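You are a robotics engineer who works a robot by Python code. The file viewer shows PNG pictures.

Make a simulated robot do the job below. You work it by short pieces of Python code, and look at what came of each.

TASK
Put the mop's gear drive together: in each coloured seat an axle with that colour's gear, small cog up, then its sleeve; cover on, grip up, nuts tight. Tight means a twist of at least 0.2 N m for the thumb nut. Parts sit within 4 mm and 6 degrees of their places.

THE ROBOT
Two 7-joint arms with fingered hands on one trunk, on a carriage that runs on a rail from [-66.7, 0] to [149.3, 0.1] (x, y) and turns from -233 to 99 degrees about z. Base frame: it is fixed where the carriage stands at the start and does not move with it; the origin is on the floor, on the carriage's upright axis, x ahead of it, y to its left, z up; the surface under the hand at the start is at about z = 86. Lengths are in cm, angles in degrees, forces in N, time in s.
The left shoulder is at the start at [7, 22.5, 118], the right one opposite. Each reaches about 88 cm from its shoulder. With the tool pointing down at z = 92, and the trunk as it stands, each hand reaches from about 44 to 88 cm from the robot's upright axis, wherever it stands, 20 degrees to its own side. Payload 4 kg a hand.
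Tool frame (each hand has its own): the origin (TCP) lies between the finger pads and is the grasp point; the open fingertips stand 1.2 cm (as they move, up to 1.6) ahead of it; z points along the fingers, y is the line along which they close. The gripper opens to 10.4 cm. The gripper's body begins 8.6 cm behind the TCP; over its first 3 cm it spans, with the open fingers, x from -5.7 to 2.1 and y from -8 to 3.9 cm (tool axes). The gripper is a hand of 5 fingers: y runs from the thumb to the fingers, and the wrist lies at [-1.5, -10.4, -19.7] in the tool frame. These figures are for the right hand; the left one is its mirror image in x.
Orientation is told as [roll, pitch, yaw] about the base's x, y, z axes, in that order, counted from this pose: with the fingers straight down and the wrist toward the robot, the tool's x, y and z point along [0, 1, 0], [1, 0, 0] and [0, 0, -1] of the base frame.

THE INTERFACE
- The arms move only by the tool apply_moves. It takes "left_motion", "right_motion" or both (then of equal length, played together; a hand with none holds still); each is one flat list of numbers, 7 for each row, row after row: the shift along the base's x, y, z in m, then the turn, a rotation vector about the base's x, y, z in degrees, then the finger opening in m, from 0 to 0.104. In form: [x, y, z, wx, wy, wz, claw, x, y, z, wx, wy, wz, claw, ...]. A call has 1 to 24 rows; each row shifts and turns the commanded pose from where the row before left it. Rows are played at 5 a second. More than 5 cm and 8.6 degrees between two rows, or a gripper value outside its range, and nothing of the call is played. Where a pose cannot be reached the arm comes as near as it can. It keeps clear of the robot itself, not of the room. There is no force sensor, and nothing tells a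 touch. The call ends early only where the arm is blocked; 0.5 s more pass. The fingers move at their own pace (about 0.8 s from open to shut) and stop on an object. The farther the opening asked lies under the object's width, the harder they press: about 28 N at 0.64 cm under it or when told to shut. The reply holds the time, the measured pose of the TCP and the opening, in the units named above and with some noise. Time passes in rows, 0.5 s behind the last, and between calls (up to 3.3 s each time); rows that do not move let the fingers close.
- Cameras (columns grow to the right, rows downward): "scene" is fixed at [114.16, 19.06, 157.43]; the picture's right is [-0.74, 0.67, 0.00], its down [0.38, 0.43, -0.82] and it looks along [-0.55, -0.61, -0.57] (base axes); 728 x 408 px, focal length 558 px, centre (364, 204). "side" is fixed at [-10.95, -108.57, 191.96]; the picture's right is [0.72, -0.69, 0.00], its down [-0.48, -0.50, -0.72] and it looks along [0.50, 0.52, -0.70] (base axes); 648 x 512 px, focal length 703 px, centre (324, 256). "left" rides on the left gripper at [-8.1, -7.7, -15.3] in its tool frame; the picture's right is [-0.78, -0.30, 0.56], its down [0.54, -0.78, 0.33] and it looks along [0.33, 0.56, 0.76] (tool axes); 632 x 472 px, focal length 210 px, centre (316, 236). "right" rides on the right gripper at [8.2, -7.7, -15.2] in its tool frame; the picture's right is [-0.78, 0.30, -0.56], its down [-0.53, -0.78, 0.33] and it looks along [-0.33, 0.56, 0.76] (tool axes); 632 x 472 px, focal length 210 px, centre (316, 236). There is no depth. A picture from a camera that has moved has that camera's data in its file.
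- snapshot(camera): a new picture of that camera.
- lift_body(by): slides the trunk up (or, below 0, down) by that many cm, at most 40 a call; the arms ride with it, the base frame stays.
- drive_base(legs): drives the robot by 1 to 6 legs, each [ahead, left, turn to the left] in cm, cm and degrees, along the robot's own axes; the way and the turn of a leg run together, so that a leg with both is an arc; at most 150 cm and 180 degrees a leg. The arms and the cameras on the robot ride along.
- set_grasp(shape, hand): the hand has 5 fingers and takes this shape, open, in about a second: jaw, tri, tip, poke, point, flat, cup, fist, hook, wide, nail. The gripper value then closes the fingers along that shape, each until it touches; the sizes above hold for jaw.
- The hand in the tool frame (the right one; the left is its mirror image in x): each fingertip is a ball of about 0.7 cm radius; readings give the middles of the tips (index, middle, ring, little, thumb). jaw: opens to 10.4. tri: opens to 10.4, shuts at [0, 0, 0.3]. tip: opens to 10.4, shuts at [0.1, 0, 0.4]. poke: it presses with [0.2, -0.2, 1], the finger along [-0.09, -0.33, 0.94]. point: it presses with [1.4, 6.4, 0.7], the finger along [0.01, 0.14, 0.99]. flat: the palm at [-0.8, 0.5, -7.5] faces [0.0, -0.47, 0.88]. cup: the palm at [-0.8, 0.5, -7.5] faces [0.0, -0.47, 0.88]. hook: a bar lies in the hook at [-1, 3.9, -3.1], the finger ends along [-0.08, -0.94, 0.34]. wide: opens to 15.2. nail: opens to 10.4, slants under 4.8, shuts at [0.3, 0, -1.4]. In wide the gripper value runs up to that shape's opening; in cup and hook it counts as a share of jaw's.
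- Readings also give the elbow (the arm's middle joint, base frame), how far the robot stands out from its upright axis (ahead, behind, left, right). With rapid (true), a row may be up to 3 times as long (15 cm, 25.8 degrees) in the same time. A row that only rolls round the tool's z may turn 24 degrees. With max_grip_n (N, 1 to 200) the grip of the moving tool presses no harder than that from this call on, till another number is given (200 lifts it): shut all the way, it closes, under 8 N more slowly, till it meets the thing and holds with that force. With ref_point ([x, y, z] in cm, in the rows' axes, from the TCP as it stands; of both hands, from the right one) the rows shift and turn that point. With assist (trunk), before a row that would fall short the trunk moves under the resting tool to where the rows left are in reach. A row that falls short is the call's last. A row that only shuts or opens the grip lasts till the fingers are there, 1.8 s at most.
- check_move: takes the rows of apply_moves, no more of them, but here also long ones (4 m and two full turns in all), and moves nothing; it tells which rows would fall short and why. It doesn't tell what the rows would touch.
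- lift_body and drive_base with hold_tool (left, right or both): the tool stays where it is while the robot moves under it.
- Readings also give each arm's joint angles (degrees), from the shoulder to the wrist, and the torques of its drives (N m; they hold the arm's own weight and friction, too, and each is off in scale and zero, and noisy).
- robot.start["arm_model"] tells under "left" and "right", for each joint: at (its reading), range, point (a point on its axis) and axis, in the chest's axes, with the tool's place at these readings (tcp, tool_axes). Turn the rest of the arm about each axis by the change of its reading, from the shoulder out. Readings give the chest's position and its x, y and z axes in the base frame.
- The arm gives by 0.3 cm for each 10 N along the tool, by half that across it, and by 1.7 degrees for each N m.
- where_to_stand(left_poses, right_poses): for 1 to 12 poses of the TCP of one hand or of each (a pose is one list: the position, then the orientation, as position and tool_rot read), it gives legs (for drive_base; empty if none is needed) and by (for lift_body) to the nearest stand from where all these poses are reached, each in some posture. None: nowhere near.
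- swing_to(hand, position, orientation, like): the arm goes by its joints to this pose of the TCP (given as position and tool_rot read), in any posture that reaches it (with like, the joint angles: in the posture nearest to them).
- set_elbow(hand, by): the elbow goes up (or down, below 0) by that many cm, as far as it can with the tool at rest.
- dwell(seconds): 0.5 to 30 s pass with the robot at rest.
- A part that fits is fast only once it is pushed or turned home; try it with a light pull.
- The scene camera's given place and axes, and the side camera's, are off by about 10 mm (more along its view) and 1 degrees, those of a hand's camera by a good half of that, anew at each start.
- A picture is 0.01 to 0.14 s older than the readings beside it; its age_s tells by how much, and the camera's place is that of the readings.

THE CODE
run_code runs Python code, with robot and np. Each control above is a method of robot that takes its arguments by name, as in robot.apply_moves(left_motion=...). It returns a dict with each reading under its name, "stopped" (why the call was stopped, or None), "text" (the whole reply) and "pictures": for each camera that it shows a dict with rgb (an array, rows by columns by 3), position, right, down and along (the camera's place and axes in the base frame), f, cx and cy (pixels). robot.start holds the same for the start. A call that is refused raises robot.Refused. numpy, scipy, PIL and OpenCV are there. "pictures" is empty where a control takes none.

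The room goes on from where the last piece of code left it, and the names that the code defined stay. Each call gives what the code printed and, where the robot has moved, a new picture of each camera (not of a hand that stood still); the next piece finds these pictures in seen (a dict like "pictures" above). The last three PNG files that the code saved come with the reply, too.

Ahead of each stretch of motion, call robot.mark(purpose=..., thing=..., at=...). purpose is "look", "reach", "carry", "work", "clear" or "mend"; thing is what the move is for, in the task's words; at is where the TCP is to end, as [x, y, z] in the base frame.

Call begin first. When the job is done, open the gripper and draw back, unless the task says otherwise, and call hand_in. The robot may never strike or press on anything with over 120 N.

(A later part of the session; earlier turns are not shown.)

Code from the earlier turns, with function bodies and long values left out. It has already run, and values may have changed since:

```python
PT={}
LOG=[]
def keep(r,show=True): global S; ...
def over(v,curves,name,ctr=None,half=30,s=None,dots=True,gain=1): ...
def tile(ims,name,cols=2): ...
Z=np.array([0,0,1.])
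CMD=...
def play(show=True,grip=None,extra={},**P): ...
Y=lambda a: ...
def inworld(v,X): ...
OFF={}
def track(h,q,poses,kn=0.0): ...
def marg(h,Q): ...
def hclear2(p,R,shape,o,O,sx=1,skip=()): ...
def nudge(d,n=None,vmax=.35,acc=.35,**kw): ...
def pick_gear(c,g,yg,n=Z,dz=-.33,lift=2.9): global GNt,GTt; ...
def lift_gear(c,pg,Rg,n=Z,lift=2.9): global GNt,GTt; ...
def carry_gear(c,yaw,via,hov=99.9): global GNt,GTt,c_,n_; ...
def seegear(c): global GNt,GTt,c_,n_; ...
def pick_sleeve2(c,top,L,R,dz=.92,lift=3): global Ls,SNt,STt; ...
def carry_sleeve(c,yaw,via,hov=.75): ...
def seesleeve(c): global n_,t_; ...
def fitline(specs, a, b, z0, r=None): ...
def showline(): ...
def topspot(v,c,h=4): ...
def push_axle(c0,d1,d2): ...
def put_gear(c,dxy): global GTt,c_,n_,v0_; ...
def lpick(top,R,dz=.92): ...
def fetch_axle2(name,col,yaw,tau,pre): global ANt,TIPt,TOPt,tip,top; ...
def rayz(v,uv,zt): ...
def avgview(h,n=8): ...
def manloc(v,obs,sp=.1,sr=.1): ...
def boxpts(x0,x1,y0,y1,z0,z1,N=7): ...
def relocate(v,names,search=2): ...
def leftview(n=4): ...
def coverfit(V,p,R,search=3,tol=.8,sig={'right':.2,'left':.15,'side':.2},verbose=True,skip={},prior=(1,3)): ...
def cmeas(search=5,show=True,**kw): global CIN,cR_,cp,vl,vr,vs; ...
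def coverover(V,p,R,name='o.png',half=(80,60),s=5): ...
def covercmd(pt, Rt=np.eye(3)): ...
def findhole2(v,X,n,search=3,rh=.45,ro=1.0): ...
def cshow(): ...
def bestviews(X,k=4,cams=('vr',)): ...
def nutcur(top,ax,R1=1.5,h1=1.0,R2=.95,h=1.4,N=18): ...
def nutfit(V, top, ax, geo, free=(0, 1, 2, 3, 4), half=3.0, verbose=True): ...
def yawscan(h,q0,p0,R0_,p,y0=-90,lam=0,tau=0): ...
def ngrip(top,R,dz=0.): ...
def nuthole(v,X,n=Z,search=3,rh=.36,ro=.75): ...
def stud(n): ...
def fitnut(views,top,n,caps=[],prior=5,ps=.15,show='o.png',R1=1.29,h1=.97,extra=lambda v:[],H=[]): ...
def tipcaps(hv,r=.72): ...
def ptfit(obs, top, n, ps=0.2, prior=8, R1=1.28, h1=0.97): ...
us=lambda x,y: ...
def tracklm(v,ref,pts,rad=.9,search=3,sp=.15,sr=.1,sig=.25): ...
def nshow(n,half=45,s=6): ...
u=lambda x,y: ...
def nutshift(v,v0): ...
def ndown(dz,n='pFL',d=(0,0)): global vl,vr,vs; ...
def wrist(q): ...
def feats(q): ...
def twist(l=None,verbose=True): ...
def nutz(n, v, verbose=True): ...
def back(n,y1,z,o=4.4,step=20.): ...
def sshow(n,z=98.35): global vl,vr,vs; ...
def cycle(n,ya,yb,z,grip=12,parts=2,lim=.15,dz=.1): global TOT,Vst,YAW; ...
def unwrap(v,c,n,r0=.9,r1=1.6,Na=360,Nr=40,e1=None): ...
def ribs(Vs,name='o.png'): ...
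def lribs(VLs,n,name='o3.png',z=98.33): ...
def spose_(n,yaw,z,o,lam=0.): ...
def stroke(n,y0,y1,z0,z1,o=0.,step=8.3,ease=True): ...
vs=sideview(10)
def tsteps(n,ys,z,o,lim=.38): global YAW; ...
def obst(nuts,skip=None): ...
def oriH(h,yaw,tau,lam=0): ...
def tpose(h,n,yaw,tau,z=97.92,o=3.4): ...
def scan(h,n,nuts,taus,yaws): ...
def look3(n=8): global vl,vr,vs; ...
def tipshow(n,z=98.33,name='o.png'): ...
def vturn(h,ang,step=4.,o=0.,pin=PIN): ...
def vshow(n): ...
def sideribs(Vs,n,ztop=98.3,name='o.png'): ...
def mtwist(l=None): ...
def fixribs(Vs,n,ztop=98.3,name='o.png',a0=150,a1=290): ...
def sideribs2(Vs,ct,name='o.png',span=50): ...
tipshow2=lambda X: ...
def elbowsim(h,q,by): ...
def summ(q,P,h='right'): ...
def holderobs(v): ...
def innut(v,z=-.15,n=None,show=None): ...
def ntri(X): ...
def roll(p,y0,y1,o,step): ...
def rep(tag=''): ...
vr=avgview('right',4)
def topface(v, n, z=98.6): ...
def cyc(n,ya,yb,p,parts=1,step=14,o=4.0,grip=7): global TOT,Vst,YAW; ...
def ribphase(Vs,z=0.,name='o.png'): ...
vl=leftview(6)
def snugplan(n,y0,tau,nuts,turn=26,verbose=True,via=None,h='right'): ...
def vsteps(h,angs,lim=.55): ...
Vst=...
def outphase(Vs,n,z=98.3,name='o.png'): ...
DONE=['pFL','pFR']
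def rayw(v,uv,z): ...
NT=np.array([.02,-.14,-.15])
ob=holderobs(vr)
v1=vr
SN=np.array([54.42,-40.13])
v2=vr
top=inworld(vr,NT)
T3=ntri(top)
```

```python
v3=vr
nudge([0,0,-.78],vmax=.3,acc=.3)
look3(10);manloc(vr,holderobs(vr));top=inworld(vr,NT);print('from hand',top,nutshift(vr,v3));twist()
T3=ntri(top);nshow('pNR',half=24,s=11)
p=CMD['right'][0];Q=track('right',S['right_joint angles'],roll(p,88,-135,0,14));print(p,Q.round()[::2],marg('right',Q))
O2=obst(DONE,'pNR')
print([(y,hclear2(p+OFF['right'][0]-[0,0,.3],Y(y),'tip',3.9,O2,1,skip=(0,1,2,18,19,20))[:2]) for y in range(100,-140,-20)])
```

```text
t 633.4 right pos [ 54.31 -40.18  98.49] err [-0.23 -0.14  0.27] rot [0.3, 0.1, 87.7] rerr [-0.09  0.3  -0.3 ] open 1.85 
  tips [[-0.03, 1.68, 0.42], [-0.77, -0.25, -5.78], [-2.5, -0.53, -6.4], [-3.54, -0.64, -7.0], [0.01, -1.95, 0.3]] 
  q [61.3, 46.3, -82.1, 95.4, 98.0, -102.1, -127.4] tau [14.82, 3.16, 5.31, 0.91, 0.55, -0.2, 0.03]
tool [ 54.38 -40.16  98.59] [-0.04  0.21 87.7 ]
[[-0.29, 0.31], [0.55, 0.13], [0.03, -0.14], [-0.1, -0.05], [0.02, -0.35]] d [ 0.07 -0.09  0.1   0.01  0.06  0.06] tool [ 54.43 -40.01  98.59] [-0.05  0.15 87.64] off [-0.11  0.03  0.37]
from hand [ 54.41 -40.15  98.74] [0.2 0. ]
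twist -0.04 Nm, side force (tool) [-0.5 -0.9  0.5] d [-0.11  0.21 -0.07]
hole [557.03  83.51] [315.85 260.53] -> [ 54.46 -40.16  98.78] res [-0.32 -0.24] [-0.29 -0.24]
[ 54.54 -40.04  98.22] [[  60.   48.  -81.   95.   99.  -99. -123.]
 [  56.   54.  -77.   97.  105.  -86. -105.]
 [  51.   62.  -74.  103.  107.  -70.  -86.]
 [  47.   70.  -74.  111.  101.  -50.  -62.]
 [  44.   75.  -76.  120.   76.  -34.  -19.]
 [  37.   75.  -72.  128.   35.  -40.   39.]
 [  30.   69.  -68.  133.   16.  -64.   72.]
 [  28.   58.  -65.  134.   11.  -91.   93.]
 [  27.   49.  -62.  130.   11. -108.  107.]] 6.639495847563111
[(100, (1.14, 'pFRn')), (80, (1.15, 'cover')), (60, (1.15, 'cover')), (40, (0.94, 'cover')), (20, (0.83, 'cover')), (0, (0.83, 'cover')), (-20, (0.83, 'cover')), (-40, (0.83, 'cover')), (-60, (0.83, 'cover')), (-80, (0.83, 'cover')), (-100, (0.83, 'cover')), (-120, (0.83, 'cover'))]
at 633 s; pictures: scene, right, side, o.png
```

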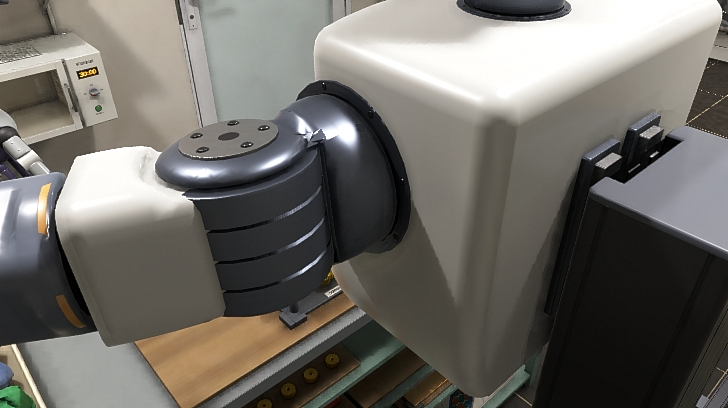

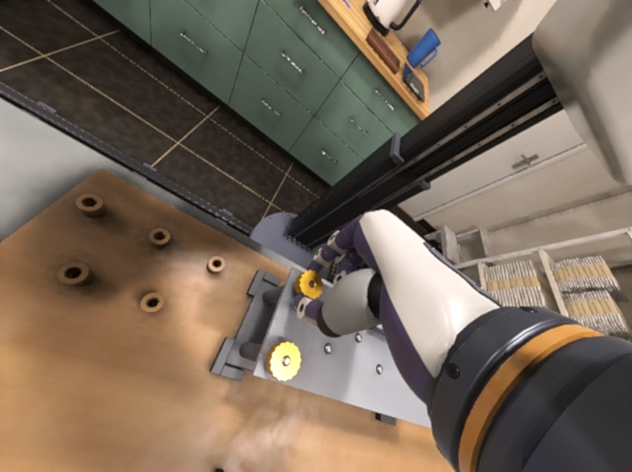

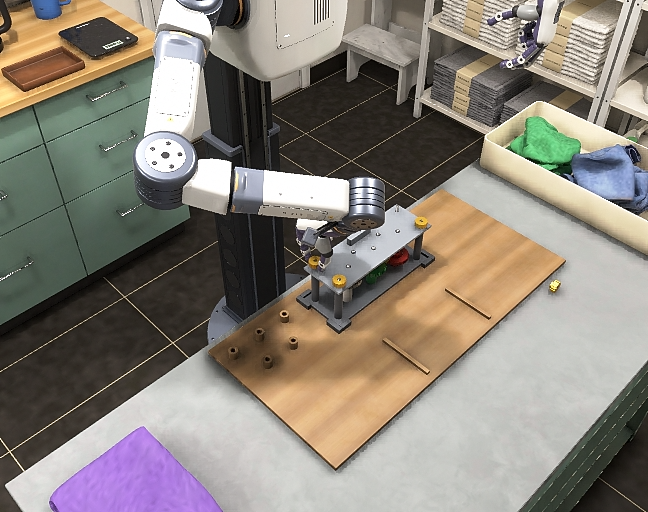

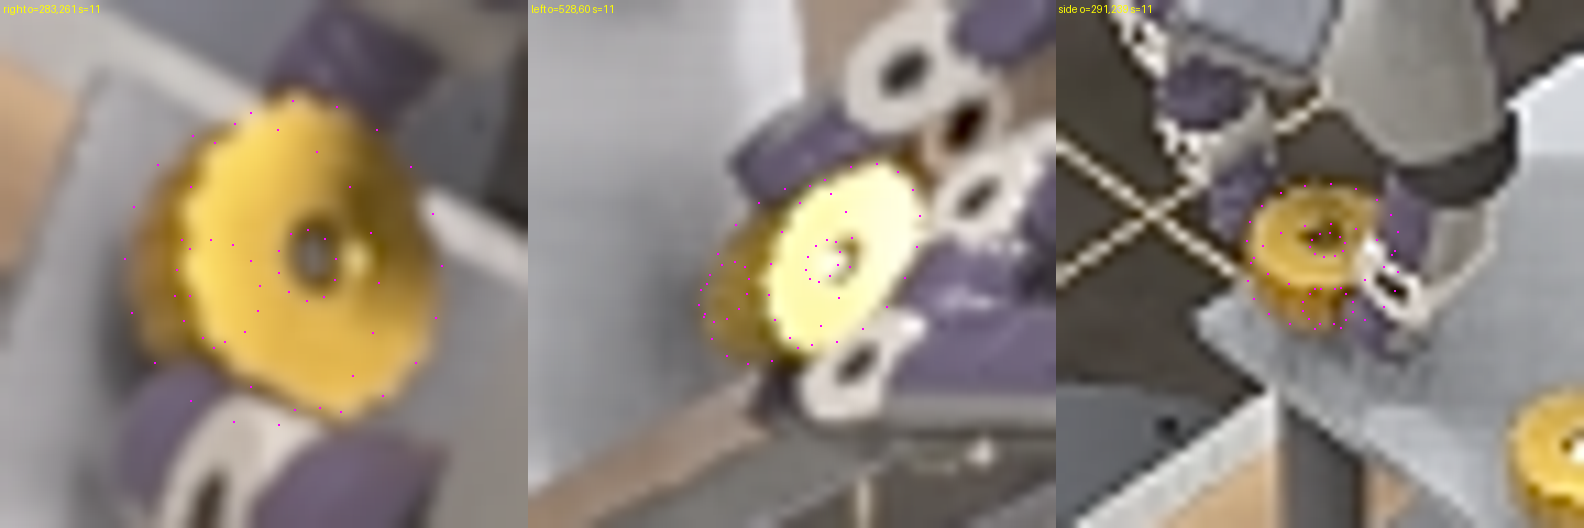

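```python
PT['pNR']=np.array([54.45,-40.16,98.5]);PT['pFR']=np.array([54.45,-46.55,98.5])
robot.mark(purpose="work",thing="thumb nut",at=[54.4,-40.1,98.5])
pr=np.array([54.60,-40.12,98.2])
P=[((CMD['right'][0]+pr)/2,Y(84),0.),(pr,Y(76),0.)]+roll(pr,76,-130,0.,14)
r=play(right=P,show=False,grip=7);YAW=-130;TOT=218;rep('total %d'%TOT)
look3();print(nutshift(vr,v3));nshow('pNR',half=24,s=11)
```

```text
total 218 t 637.4 pos [54.48, -40.24, 98.67] q [27, 51, -62, 132, 11, -105, 104] [[0.14, 1.73, 0.44], [0.06, -1.86, 0.29]] 1.95 twist 0.03 Nm, side force (tool) [ 0.4 -1.5  0.8] d [0.35 0.16 0.01]
tool [ 54.46 -40.22  98.46] [   0.46   -0.25 -130.26]
[ 0.5 -1.2]
at 637 s; pictures: scene, right, side, o.png
```

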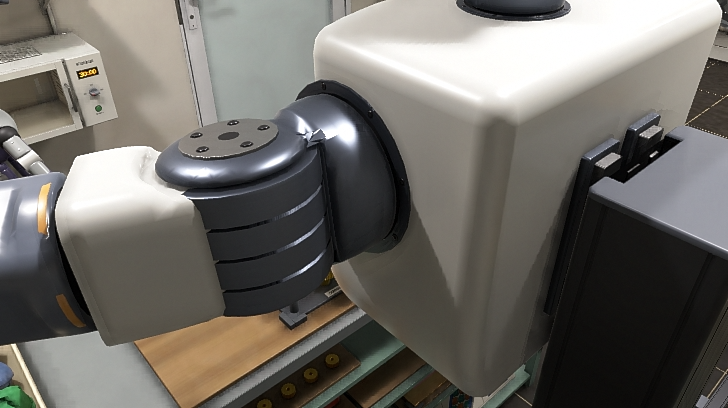

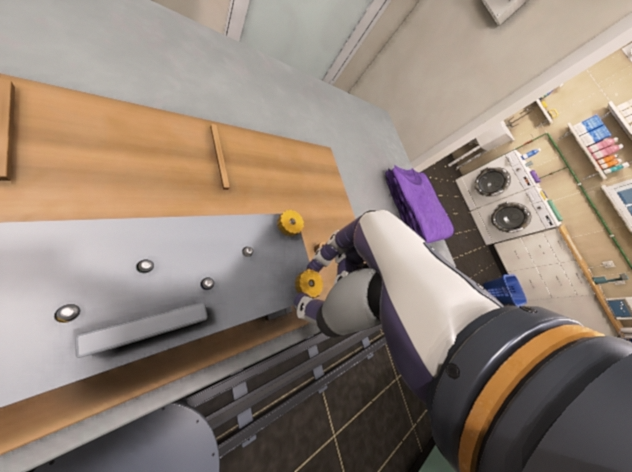

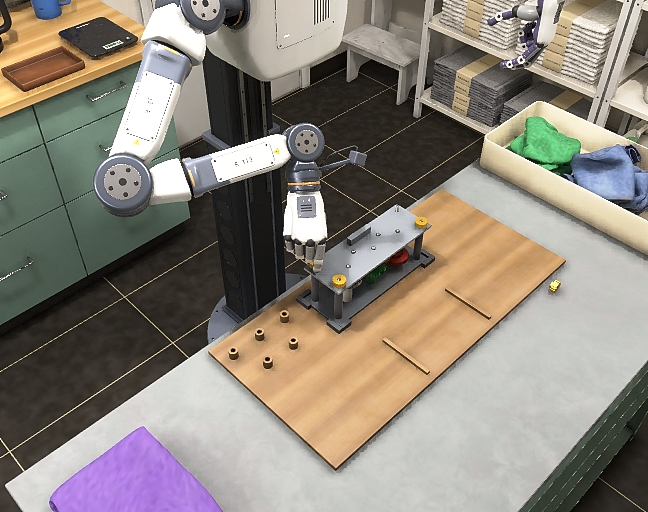

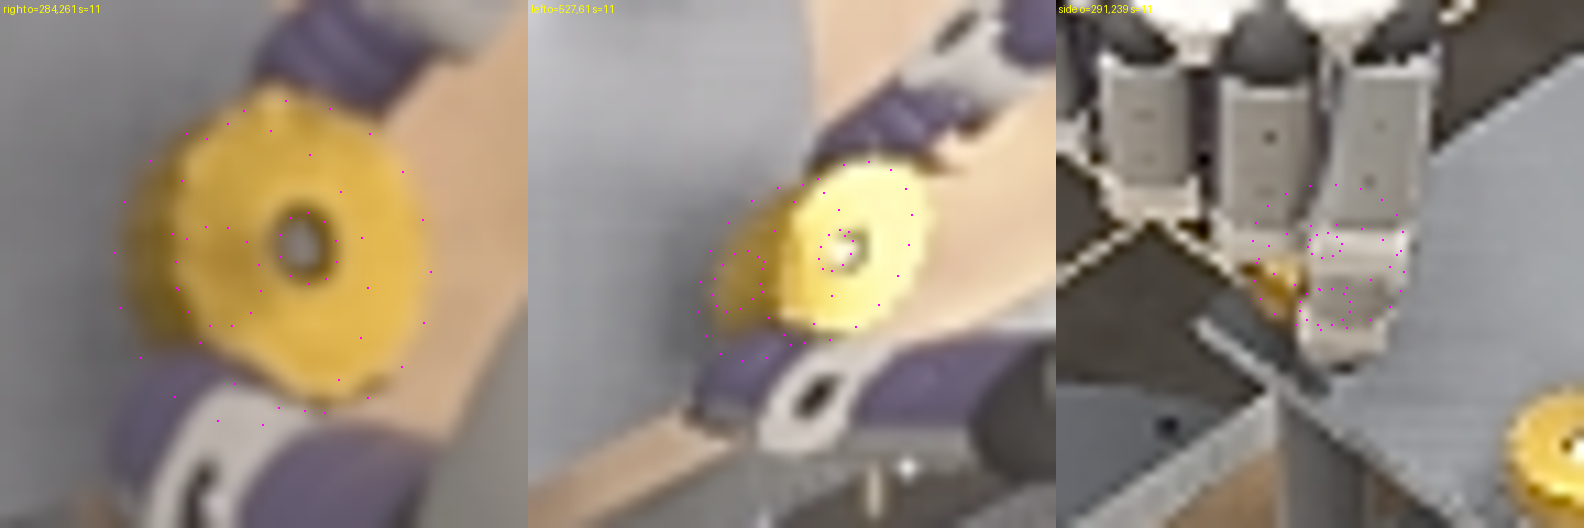

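```python
for k in range(2):
    ok=cyc('pNR',105,-130,np.array([54.60,-40.12,98.18]))
    if not ok: break
print(ok,TOT);sshow('pNR',98.6)
```

```text
total 453 t 647.2 pos [54.45, -40.23, 98.48] q [34, 53, -69, 132, 14, -103, 108] [[-0.01, 1.67, 0.4], [0.0, -1.75, 0.38]] 1.91 twist -0.03 Nm, side force (tool) [ 0.7 -1.3  0.6] d [ 0.24  0.26 -0.02]
total 688 t 656.8 pos [54.25, -40.2, 98.52] q [39, 54, -74, 132, 16, -102, 111] [[0.1, 1.66, 0.56], [0.04, -1.88, 0.29]] 1.85 twist -0.01 Nm, side force (tool) [ 0.1 -1.3  0.7] d [ 0.3   0.15 -0.03]
True 688.0
top 98.62
at 657 s; pictures: scene, side, o.png
```

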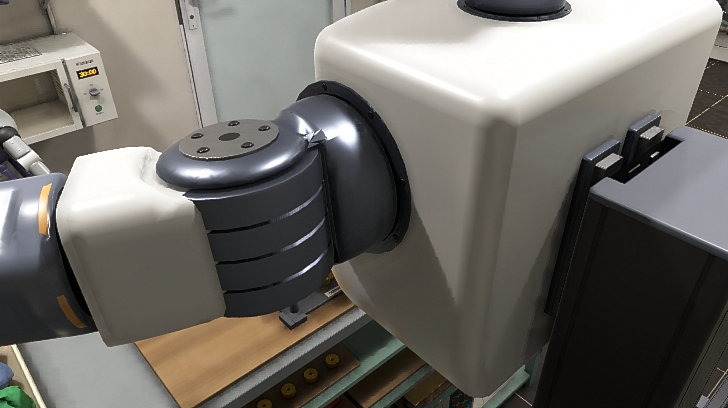

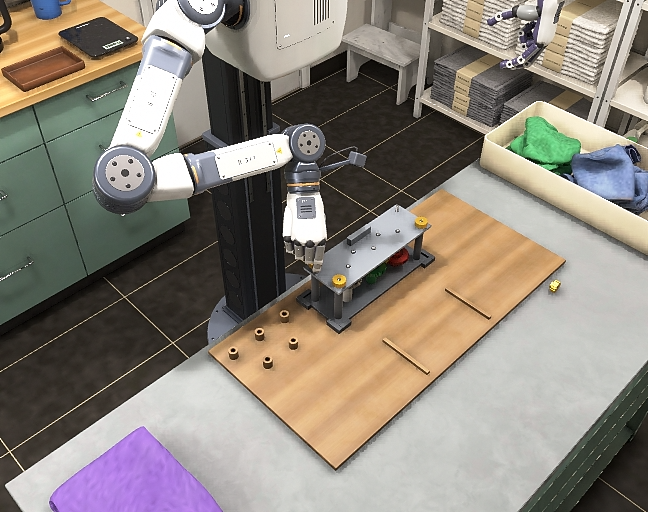

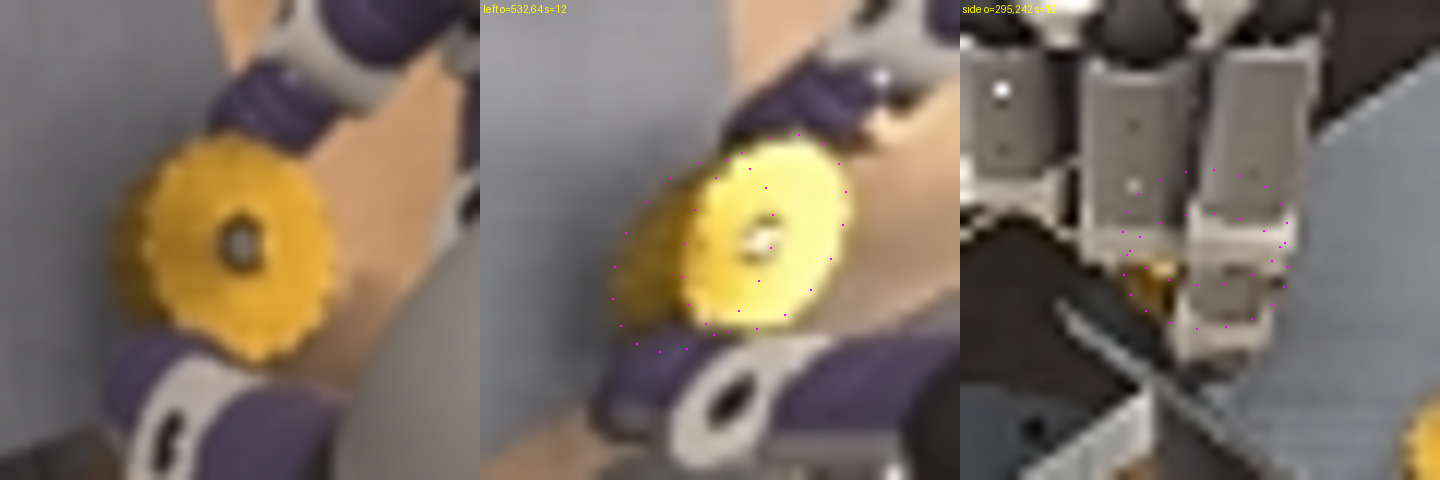

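```python
for k,z_ in enumerate((98.15,98.12,98.1)):
    ok=cyc('pNR',105,-130,np.array([54.60,-40.12,z_]),parts=1 if k<2 else 2)
    if not ok: break
print(ok,TOT);sshow('pNR',98.4)
```

```text
total 923 t 666.7 pos [54.33, -40.16, 98.4] q [37, 54, -73, 132, 15, -103, 110] [[-0.04, 1.79, 0.34], [0.18, -1.76, 0.22]] 2.2 twist 0.04 Nm, side force (tool) [ 0.1 -0.1  0. ] d [ 0.01 -0.    0.03]
total 1158 t 676.4 pos [54.38, -40.26, 98.43] q [38, 54, -74, 132, 15, -102, 111] [[0.04, 1.72, 0.38], [0.14, -1.88, 0.17]] 2.1 twist 0.06 Nm, side force (tool) [-0.2 -1.2  0.7] d [0.31 0.03 0.02]
total 1275 t 685.2 pos [54.43, -40.14, 98.44] q [64, 72, -96, 114, 101, -37, -51] [[0.03, 1.59, 0.36], [0.05, -1.94, 0.32]] 1.98 twist 0.02 Nm, side force (tool) [ 0.7 -0.6  0.3] d [ 0.01 -0.21  0.03]
total 1393 t 687.7 pos [54.35, -40.22, 98.37] q [39, 54, -75, 132, 16, -103, 111] [[0.04, 1.72, 0.4], [0.11, -1.81, 0.33]] 2.01 twist 0.05 Nm, side force (tool) [-0.4 -1.   0.6] d [ 0.28 -0.01  0.01]
True 1393.0
top 98.4
at 688 s; pictures: scene, side, o.png
```

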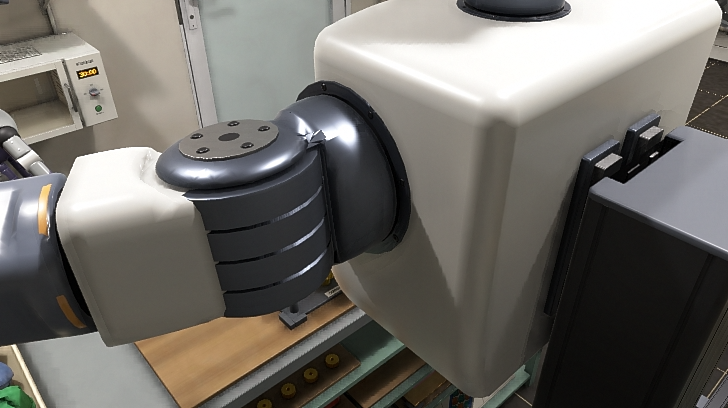

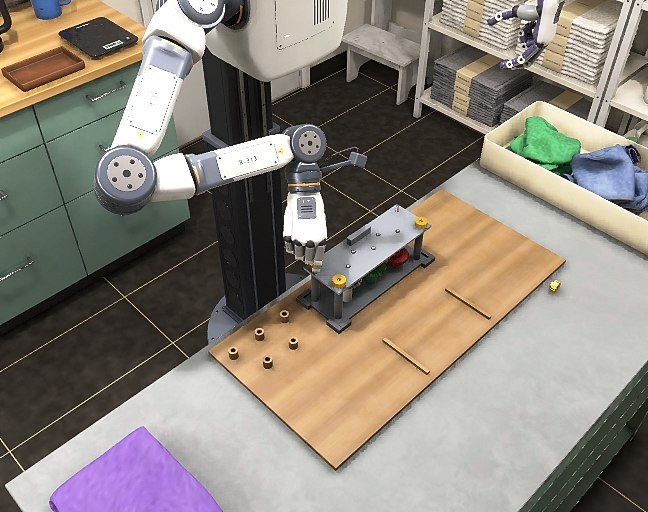

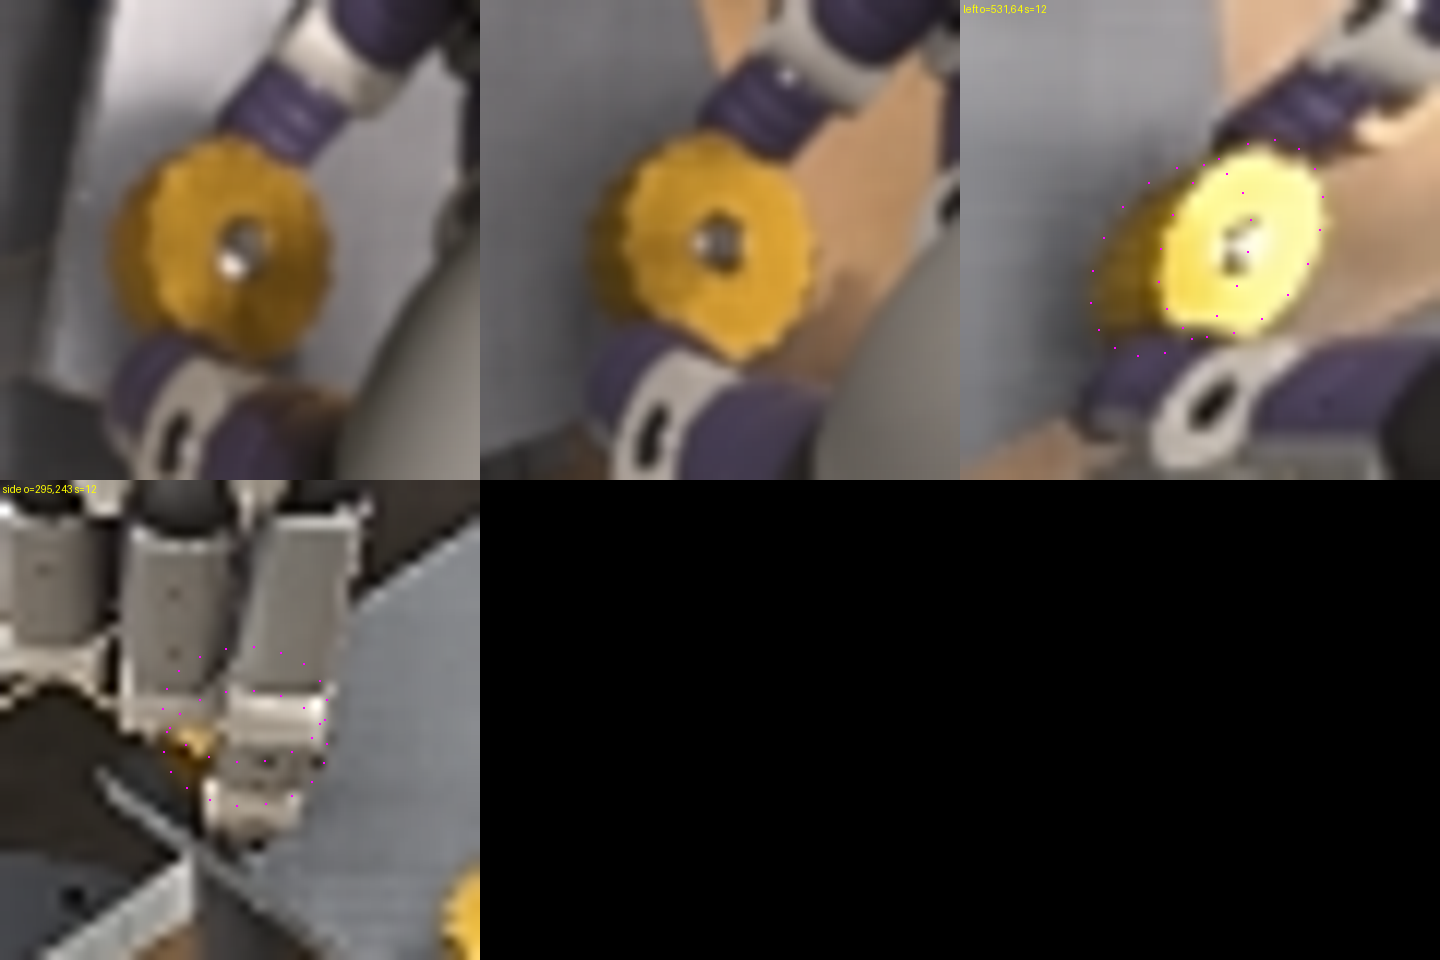

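```python
def cyc2(n,ya,ys,p,o=4.0,grip=7):
    global YAW,TOT,Vst
    pc,Rc,_=CMD['right'];P=[(pc,Rc,o)]+roll(pc,YAW,ya,o,20)+[(p,Y(ya),o),(p,Y(ya),0.)]
    Q=track('right',S['right_joint angles'],P+roll(p,ya,ys[-1],0,14));mg=marg('right',Q)
    if mg<2.5 or np.abs(Q[:,5]).min()<15: print('margin',mg,np.abs(Q[:,5]).min());return False
    Vst=[];YAW=ya
    return feel(ys,p,P,grip)
def feel(ys,p,P=[],grip=7):
    global YAW,TOT
    for y in ys:
        r=play(right=P+roll(p,YAW,y,0.,14),show=False,grip=grip);P=[];TOT+=YAW-y;YAW=y
        m,f=rep('total %d'%TOT);Vst.append(avgview('right',3));T=np.array(S['right_fingertips'])[[0,4]]
        if r['stopped'] or T[0,0]-T[1,0]>.28 or np.abs(T[:,0]).max()>.4 or S['right_opening']<1.6 or m>.11 or np.linalg.norm(f)>4: return False
    return True
ok=cyc2('pNR',105,[55,30,5,-20,-45,-70,-95,-120],np.array([54.60,-40.12,98.1]),grip=8)
print(ok,TOT,YAW);sshow('pNR',98.33)
```

```text
total 1443 t 694.4 pos [54.64, -40.15, 98.49] q [71, 54, -97, 96, 113, -80, -109] [[0.0, 1.68, 0.41], [0.02, -1.87, 0.3]] 1.85 twist -0.05 Nm, side force (tool) [ 1.1 -0.5  0.2] d [-0.21 -0.22 -0.01]
total 1468 t 695.5 pos [54.48, -40.28, 98.45] q [69, 61, -96, 101, 115, -65, -93] [[0.03, 1.65, 0.31], [0.02, -1.87, 0.3]] 1.89 twist -0.00 Nm, side force (tool) [ 1.6 -0.2 -0. ] d [-0.02 -0.36  0.05]
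total 1493 t 697.2 pos [54.49, -40.26, 98.38] q [66, 68, -95, 108, 111, -49, -72] [[0.0, 1.61, 0.28], [0.02, -1.87, 0.3]] 1.92 twist 0.02 Nm, side force (tool) [ 0.4 -0.3  0.1] d [-0.03 -0.11  0.02]
total 1518 t 698.1 pos [54.49, -40.27, 98.42] q [70, 74, -102, 117, 94, -32, -38] [[0.13, 1.61, 0.45], [0.02, -1.87, 0.3]] 1.91 twist 0.04 Nm, side force (tool) [ 0.3  0.2 -0.1] d [0.07 0.02 0.04]
total 1543 t 699.1 pos [54.58, -40.14, 98.38] q [64, 77, -99, 125, 52, -29, 18] [[0.13, 1.61, 0.45], [0.02, -1.87, 0.3]] 1.91 twist 0.13 Nm, side force (tool) [-0.4 -0.   0.1] d [-0.01 -0.07  0.08]
False 1543.0 -45
top 98.32
at 699 s; pictures: scene, right, side, o.png
```

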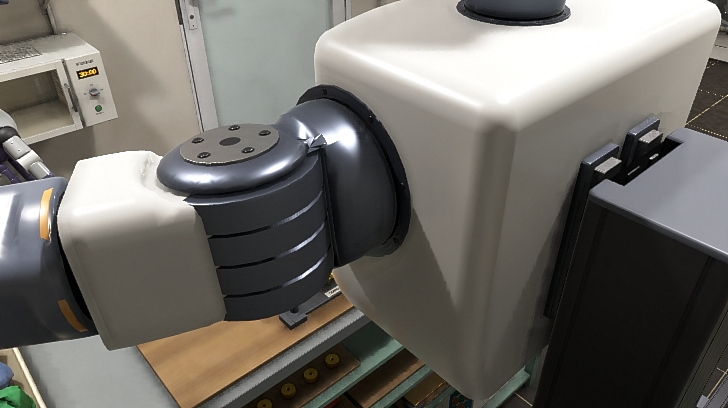

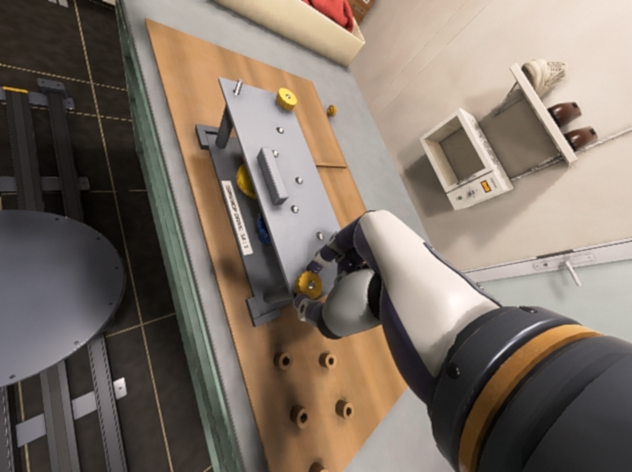

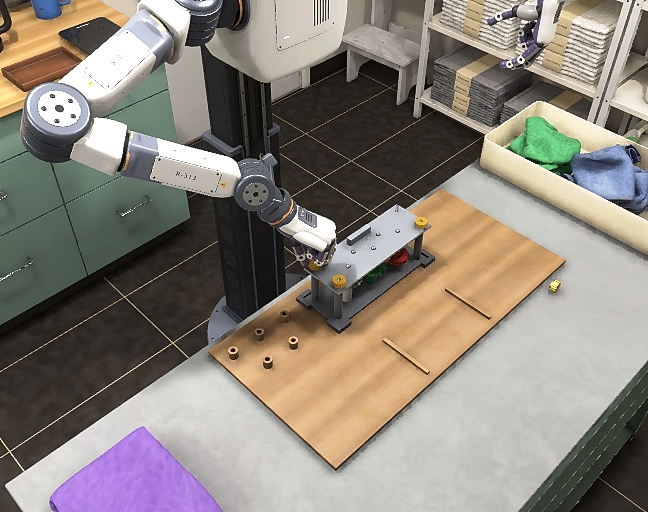

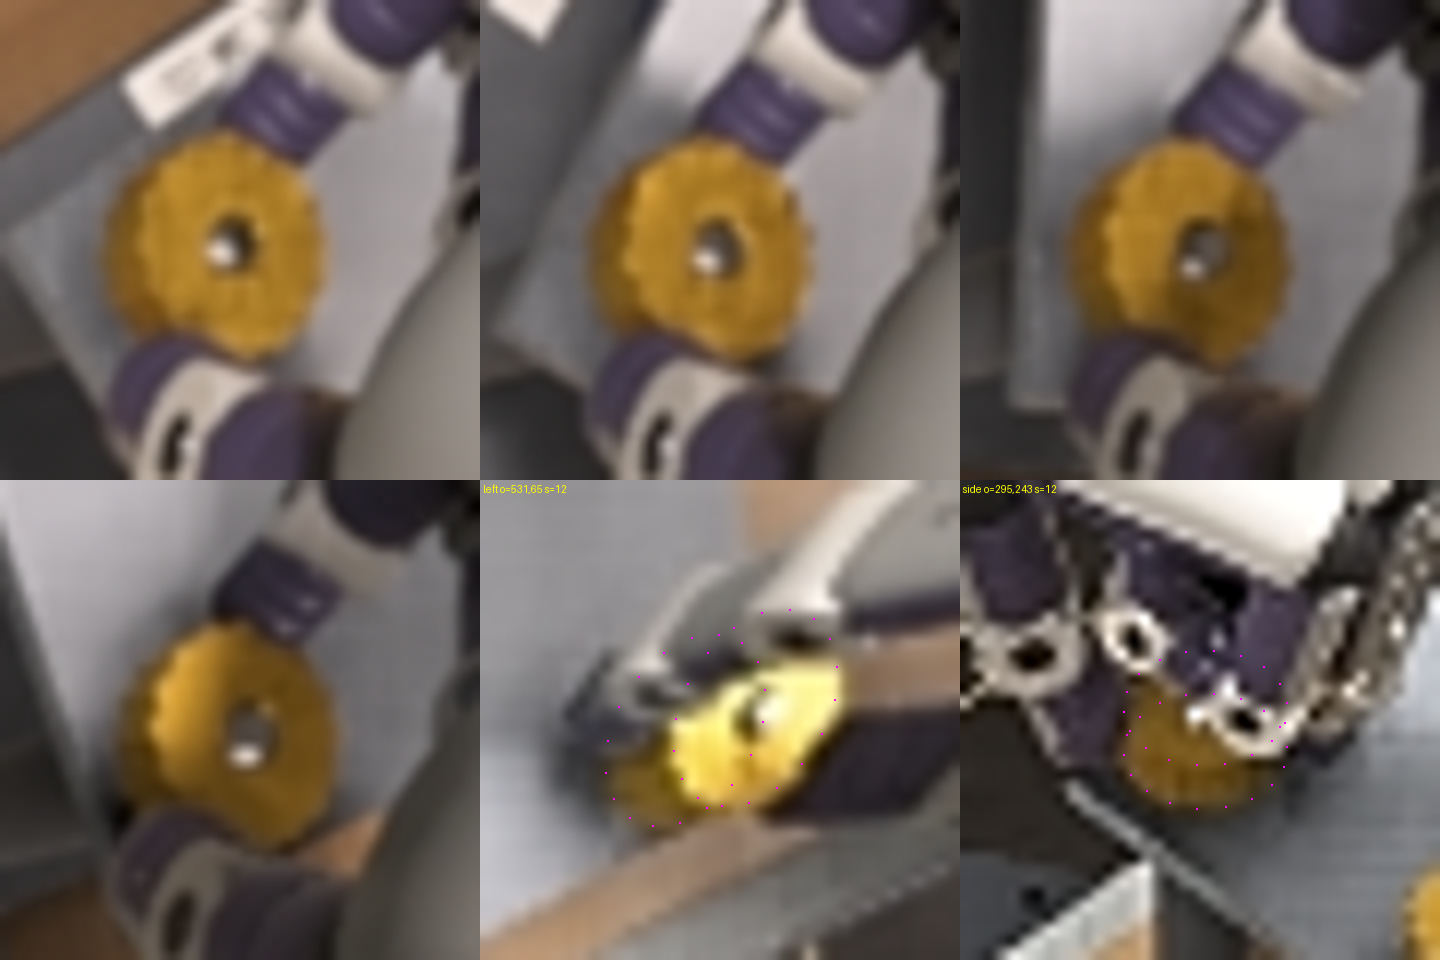

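```python
ok=feel([-60,-75,-90,-105,-120],np.array([54.60,-40.12,98.1]),grip=8)
print(ok,TOT,YAW);sshow('pNR',98.33)
```

```text
total 1558 t 700.1 pos [54.58, -40.17, 98.38] q [56, 76, -94, 129, 31, -38, 48] [[0.13, 1.61, 0.45], [-0.09, -1.9, 0.22]] 1.94 twist 0.15 Nm, side force (tool) [-1.6 -0.3  0.3] d [-0.1  -0.4   0.05]
False 1558.0 -60
top 98.38
at 700 s; pictures: scene, right, side, o.png
```

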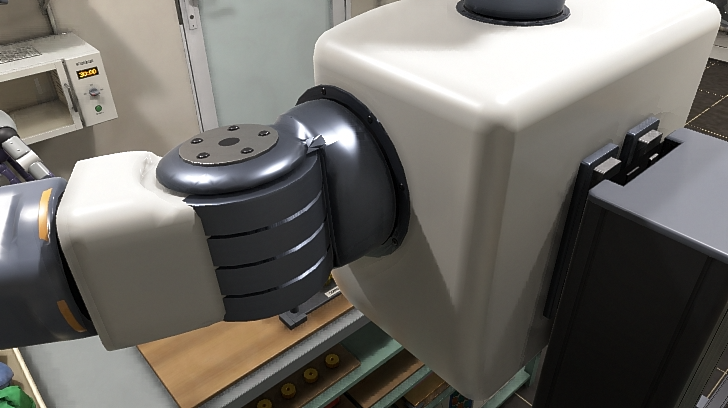

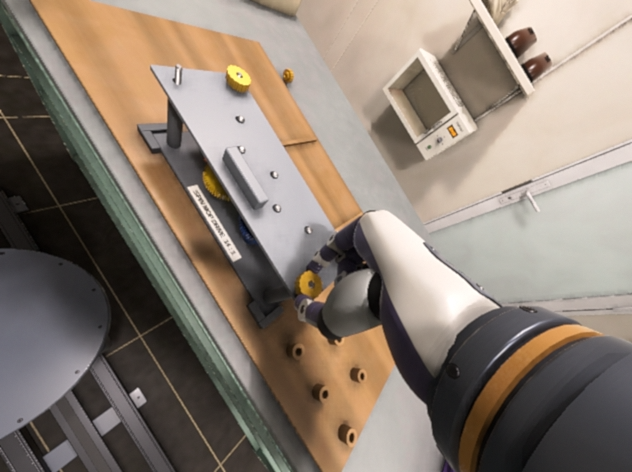

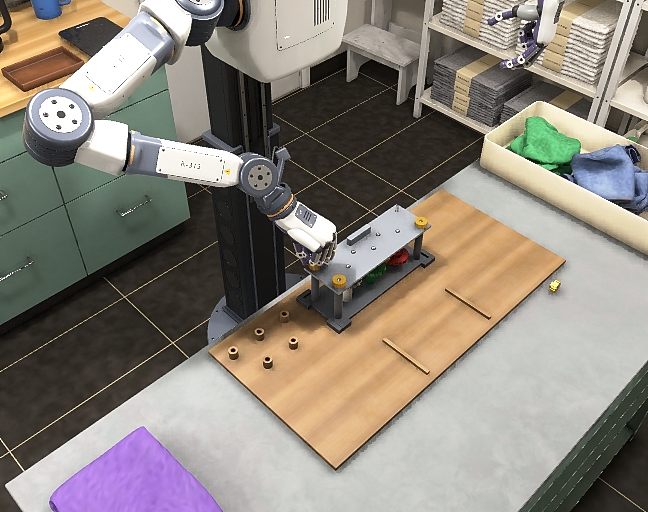

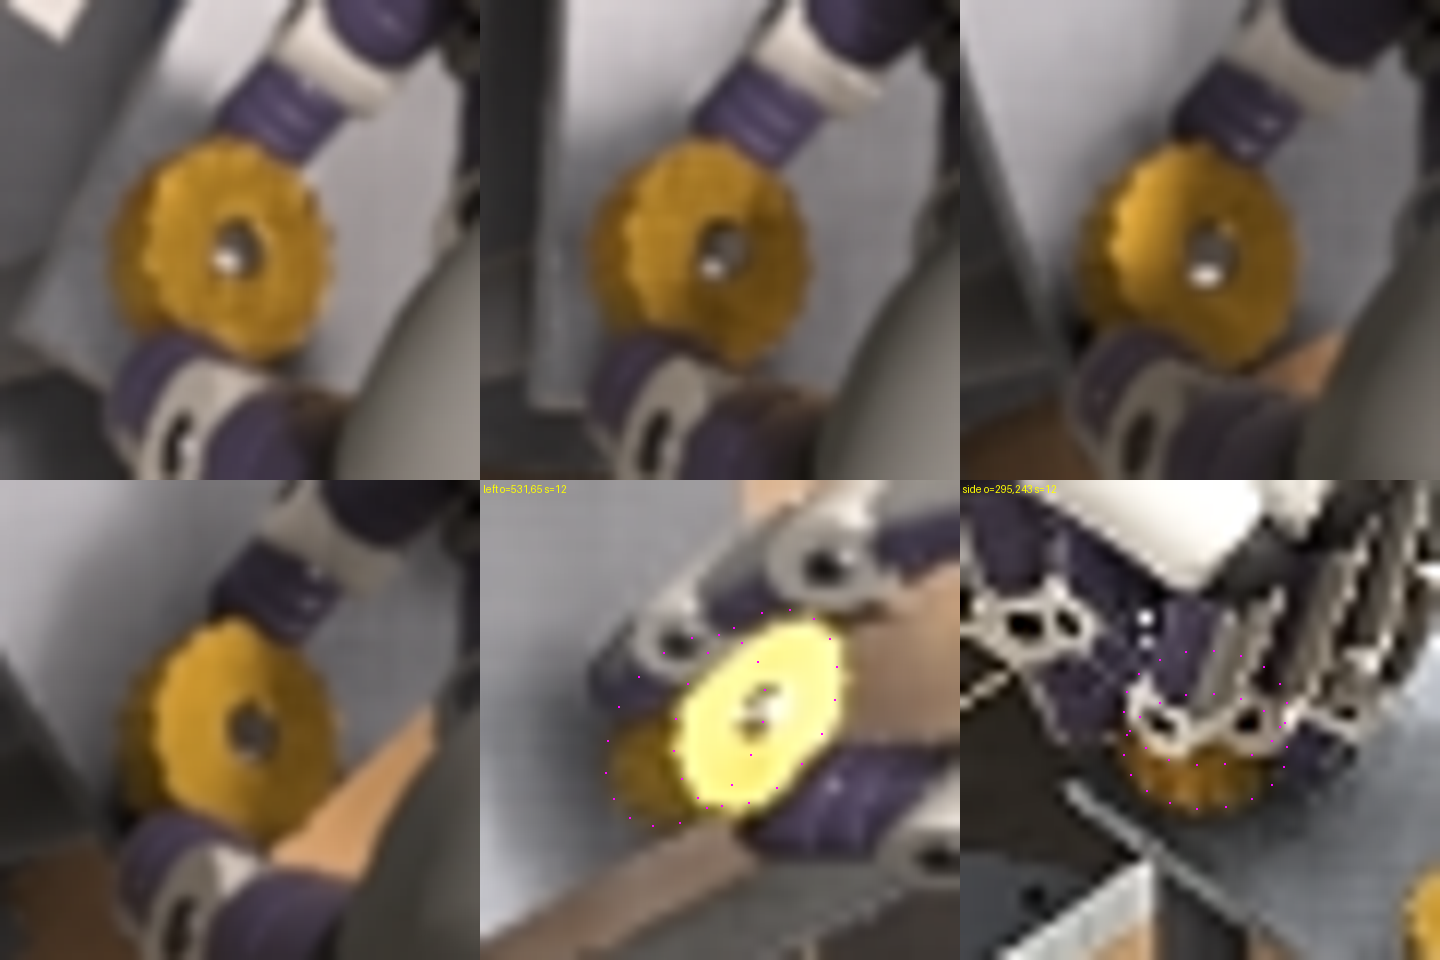

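```python
Vst[-1]=avgview('right',10);ribphase(Vst)
# what the torque model read with no load at the same wrist poses
for l in LOG[-60:]:
    try:
        q=l['right_joint angles'];m,f=twist(l,False);print(l['time_s'],np.round(l['right_tool_rot']),l['right_opening'],np.round(q[4:]),'%.2f'%m,f.round(1))
    except Exception as e: pass
```

```text
-8.0(0.104) -4.8(0.034) centre 0.20 -0.16 phase -7.2
-7.7(0.083) -4.7(0.034) centre 0.20 -0.16 phase -6.8
-0.9(0.060) 0.2(0.051) centre 0.12 -0.16 phase -0.3
4.8(0.079) 4.4(0.048) centre 0.12 -0.16 phase 4.7
-8.4(0.097) -7.4(0.011) centre -0.00 -0.16 phase -8.3
-1.2(0.069) -5.4(0.023) centre -0.00 -0.16 phase -2.2
518.8 [-62.  -0. -14.] 3.69 [-28. -73.  32.] 0.00 [ 0.  0. -0.]
524.0 [ 0. -0.  5.] 3.81 [125. -58. -95.] 0.04 [-0.1 -0.4  0.2]
525.7 [0. 0. 5.] 3.8 [127. -56. -98.] -0.01 [-0.5  0.2 -0.1]
527.5 [0. 0. 5.] 1.95 [127. -56. -98.] -0.03 [ 0.1 -1.1  0.6]
531.4 [  0.   0. 100.] 1.91 [ 106. -102. -143.] -0.08 [ 0.2  0.1 -0.1]
532.7 [  0.  -0. 100.] 1.91 [ 105. -100. -144.] 0.07 [ 0.1 -0.2  0.1]
534.0 [  0.  -0. 100.] 1.91 [ 105. -100. -145.] -0.04 [-0. -0.  0.]
535.1 [  0.  -0. 100.] 1.93 [ 104.  -99. -145.] 0.00 [-0.6 -1.1  0.6]
539.1 [   1.    0. -126.] 2.08 [ 22. -93. 106.] 0.05 [ 0.2 -2.7  1.4]
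545.0 [  0.   0. 105.] 1.89 [ 103.  -99. -148.] 0.04 [ 0.4 -0.2  0.1]
549.3 [   0.   -0. -136.] 1.78 [  24. -100.  114.] -0.05 [-0.6 -1.   0.6]
555.4 [  0.  -0. 105.] 1.68 [ 104.  -99. -149.] 0.01 [-0.2 -1.8  0.9]
559.9 [   0.    0. -135.] 2.17 [  25. -100.  115.] 0.08 [ 0.6 -1.   0.5]
565.6 [  0.  -0. 104.] 2.17 [ 103.  -99. -149.] 0.00 [-0.3  0.8 -0.4]
570.1 [   0.    0. -135.] 2.06 [  24. -100.  114.] 0.02 [ 1.   0.4 -0.3]
576.0 [  0.  -0. 105.] 2.1 [ 104.  -98. -149.] 0.02 [ 0.2 -0.5  0.2]
580.3 [   0.    0. -135.] 1.87 [ 25. -99. 116.] -0.01 [-0.3 -1.4  0.7]
588.2 [ 0.  0. 25.] 2.52 [120. -66. -94.] 0.13 [ 0.9  0.1 -0.1]
590.1 [  0.  -0. -55.] 2.19 [ 47. -33.  32.] -0.00 [ 1.  -0.3  0.1]
592.0 [   0.    0. -135.] 2.2 [  24. -100.  114.] -0.01 [-1.7 -0.8  0.6]
599.2 [ 0. -0. 45.] 2.08 [ 120.  -77. -110.] -0.01 [ 1.1  0.2 -0.2]
601.0 [  1.  -0. -15.] 2.06 [111. -37. -55.] 0.04 [-0.4 -0.2  0.1]
602.5 [  1.  -0. -75.] 1.91 [ 29. -48.  64.] 0.18 [-9.6  0.5  0.4]
604.0 [  0.   0. -75.] 3.87 [ 29. -48.  63.] -0.03 [ 0.1 -0.3  0.1]
608.0 [-63.  -0. -25.] 3.87 [-43. -54.  38.] 0.01 [ 0.3  0.3 -0.2]
609.5 [-63.  -0. -25.] 3.87 [-44. -55.  39.] 0.02 [ 0.1 -0.   0. ]
611.1 [-63.  -0. -25.] 1.55 [-44. -55.  40.] -0.03 [ 0.9 -0.2  0. ]
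611.9 [-63.  -0. -32.] 1.47 [-39. -65.  37.] -0.00 [ 0.1 -0.6  0.3]
612.9 [-63.  -0. -41.] 1.47 [-35. -76.  36.] -0.07 [-0.9 -1.4  0.8]
613.7 [-62.  -0. -48.] 1.44 [-31. -85.  36.] 0.13 [-0.  -1.8  0.9]
614.5 [-63.  -1. -56.] 1.5 [-28. -93.  36.] 0.11 [ 0.2 -2.6  1.3]
615.4 [-62.  -0. -65.] 1.51 [ -24. -102.   36.] 0.18 [-2.5 -3.2  1.8]
616.3 [-62.  -0. -73.] 1.35 [ -22. -108.   36.] 0.12 [-6.2 -5.2  3.1]
617.6 [-63.  -0. -73.] 4.08 [ -22. -108.   37.] -0.00 [-0.  -0.1  0. ]
621.6 [  0.  -0. -75.] 4.01 [ 77. -36. -14.] 0.03 [-0.1 -0.4  0.2]
622.7 [  0.  -0. -75.] 4.03 [ 80. -34. -18.] 0.05 [-0.3 -0.3  0.2]
624.1 [  0.  -0. -75.] 2.21 [ 80. -34. -18.] 0.05 [-0.3  0.   0. ]
629.3 [ 1. -0. 86.] 1.85 [ 100. -105. -124.] 0.04 [ 0.1  0.5 -0.2]
630.0 [ 1. -0. 88.] 1.85 [ 101. -105. -125.] -0.03 [ 0.2  0.1 -0.1]
631.3 [ 0.  0. 88.] 1.85 [  99. -103. -126.] 0.01 [-0.2 -0.2  0.1]
632.3 [ 0.  0. 88.] 1.85 [  99. -103. -127.] -0.01 [-0.2 -0.1  0.1]
633.4 [ 0.  0. 88.] 1.85 [  98. -102. -127.] -0.04 [-0.5 -0.9  0.5]
637.4 [   1.   -0. -130.] 1.95 [  11. -105.  104.] 0.03 [ 0.4 -1.5  0.8]
643.1 [  0.   0. 104.] 2.0 [  97. -101. -139.] 0.01 [ 0.2 -0.9  0.5]
647.2 [   1.    0. -130.] 1.91 [  14. -103.  108.] -0.03 [ 0.7 -1.3  0.6]
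652.6 [  0.   0. 105.] 1.97 [ 101.  -97. -139.] 0.01 [ 0.4 -1.   0.5]
656.8 [   0.    0. -130.] 1.85 [  16. -102.  111.] -0.01 [ 0.1 -1.3  0.7]
662.5 [  0.  -0. 105.] 2.27 [ 100.  -98. -140.] 0.02 [ 0.2  0.2 -0.1]
666.7 [   1.   -0. -130.] 2.2 [  15. -103.  110.] 0.04 [ 0.1 -0.1  0. ]
672.3 [  0.  -0. 105.] 2.17 [  99. -100. -139.] -0.01 [-0.2 -0.9  0.5]
676.4 [   1.   -0. -130.] 2.1 [  15. -102.  111.] 0.06 [-0.2 -1.2  0.7]
682.4 [  0.  -0. 104.] 2.1 [ 100.  -98. -139.] 0.02 [ 0.3 -0.4  0.2]
685.2 [  0.  -0. -13.] 1.98 [101. -37. -51.] 0.02 [ 0.7 -0.6  0.3]
687.7 [   0.   -0. -130.] 2.01 [  16. -103.  111.] 0.05 [-0.4 -1.   0.6]
694.4 [ 0. -0. 55.] 1.85 [ 113.  -80. -109.] -0.05 [ 1.1 -0.5  0.2]
695.5 [ 0. -0. 30.] 1.89 [115. -65. -93.] -0.00 [ 1.6 -0.2 -0. ]
697.2 [ 1. -0.  4.] 1.92 [111. -49. -72.] 0.02 [ 0.4 -0.3  0.1]
698.1 [  0.  -0. -21.] 1.91 [ 94. -32. -38.] 0.04 [ 0.3  0.2 -0.1]
699.1 [  0.  -0. -45.] 1.91 [ 52. -29.  18.] 0.13 [-0.4 -0.   0.1]
700.1 [  0.  -0. -60.] 1.94 [ 31. -38.  48.] 0.15 [-1.6 -0.3  0.3]
at 700 s; pictures: o.png
```

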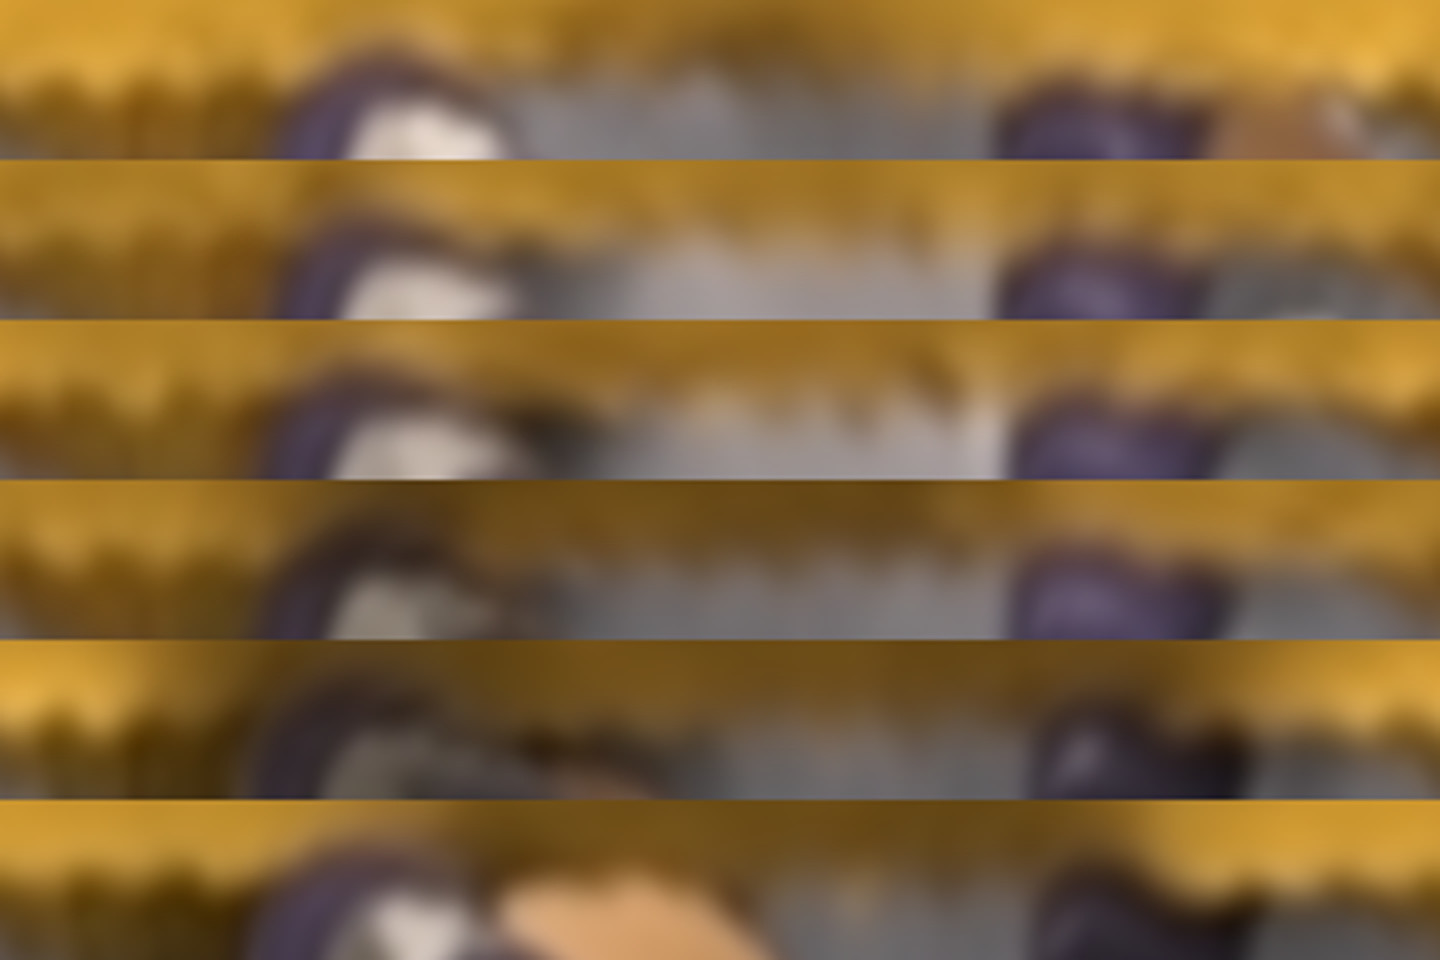

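```python
OFF['right']=(np.array([-.12,-.05,.28]),OFF['right'][1])
for y0 in(-5,-15,-25,-35):
    for tau in(-63,):
        P=snugplan('pNR',y0,tau,DONE,turn=40)
```

```text
pNR -5 -63 15 marg 9 min|j6| 32 end [ 28.  56. -93. 130. -43. -84.  31.] arm 11.1 maxstep 11 path clear (0.68, 'pNRn') work clear (0.41, 'cover') elbow [ 23. -12. 129.]
pNR -15 -63 14 marg 7 min|j6| 39 end [ 30.  49. -93. 128. -39. -96.  32.] arm 11.1 maxstep 10 path clear (0.68, 'pNRn') work clear (0.41, 'cover') elbow [ 24. -14. 127.]
pNR -25 -63 13 marg 6 min|j6| 39 end [  31.   43.  -92.  125.  -34. -107.   33.] arm 11.2 maxstep 10 path clear (0.68, 'pNRn') work clear (0.41, 'cover') elbow [ 25. -16. 125.]
pNR -35 -63 13 marg 0 min|j6| 39 end [  33.   38.  -89.  121.  -30. -115.   35.] arm 11.1 maxstep 10 path clear (0.68, 'pNRn') work clear (0.41, 'cover') elbow [ 27. -18. 123.]
at 700 s; pictures: none, as the robot has not moved
```

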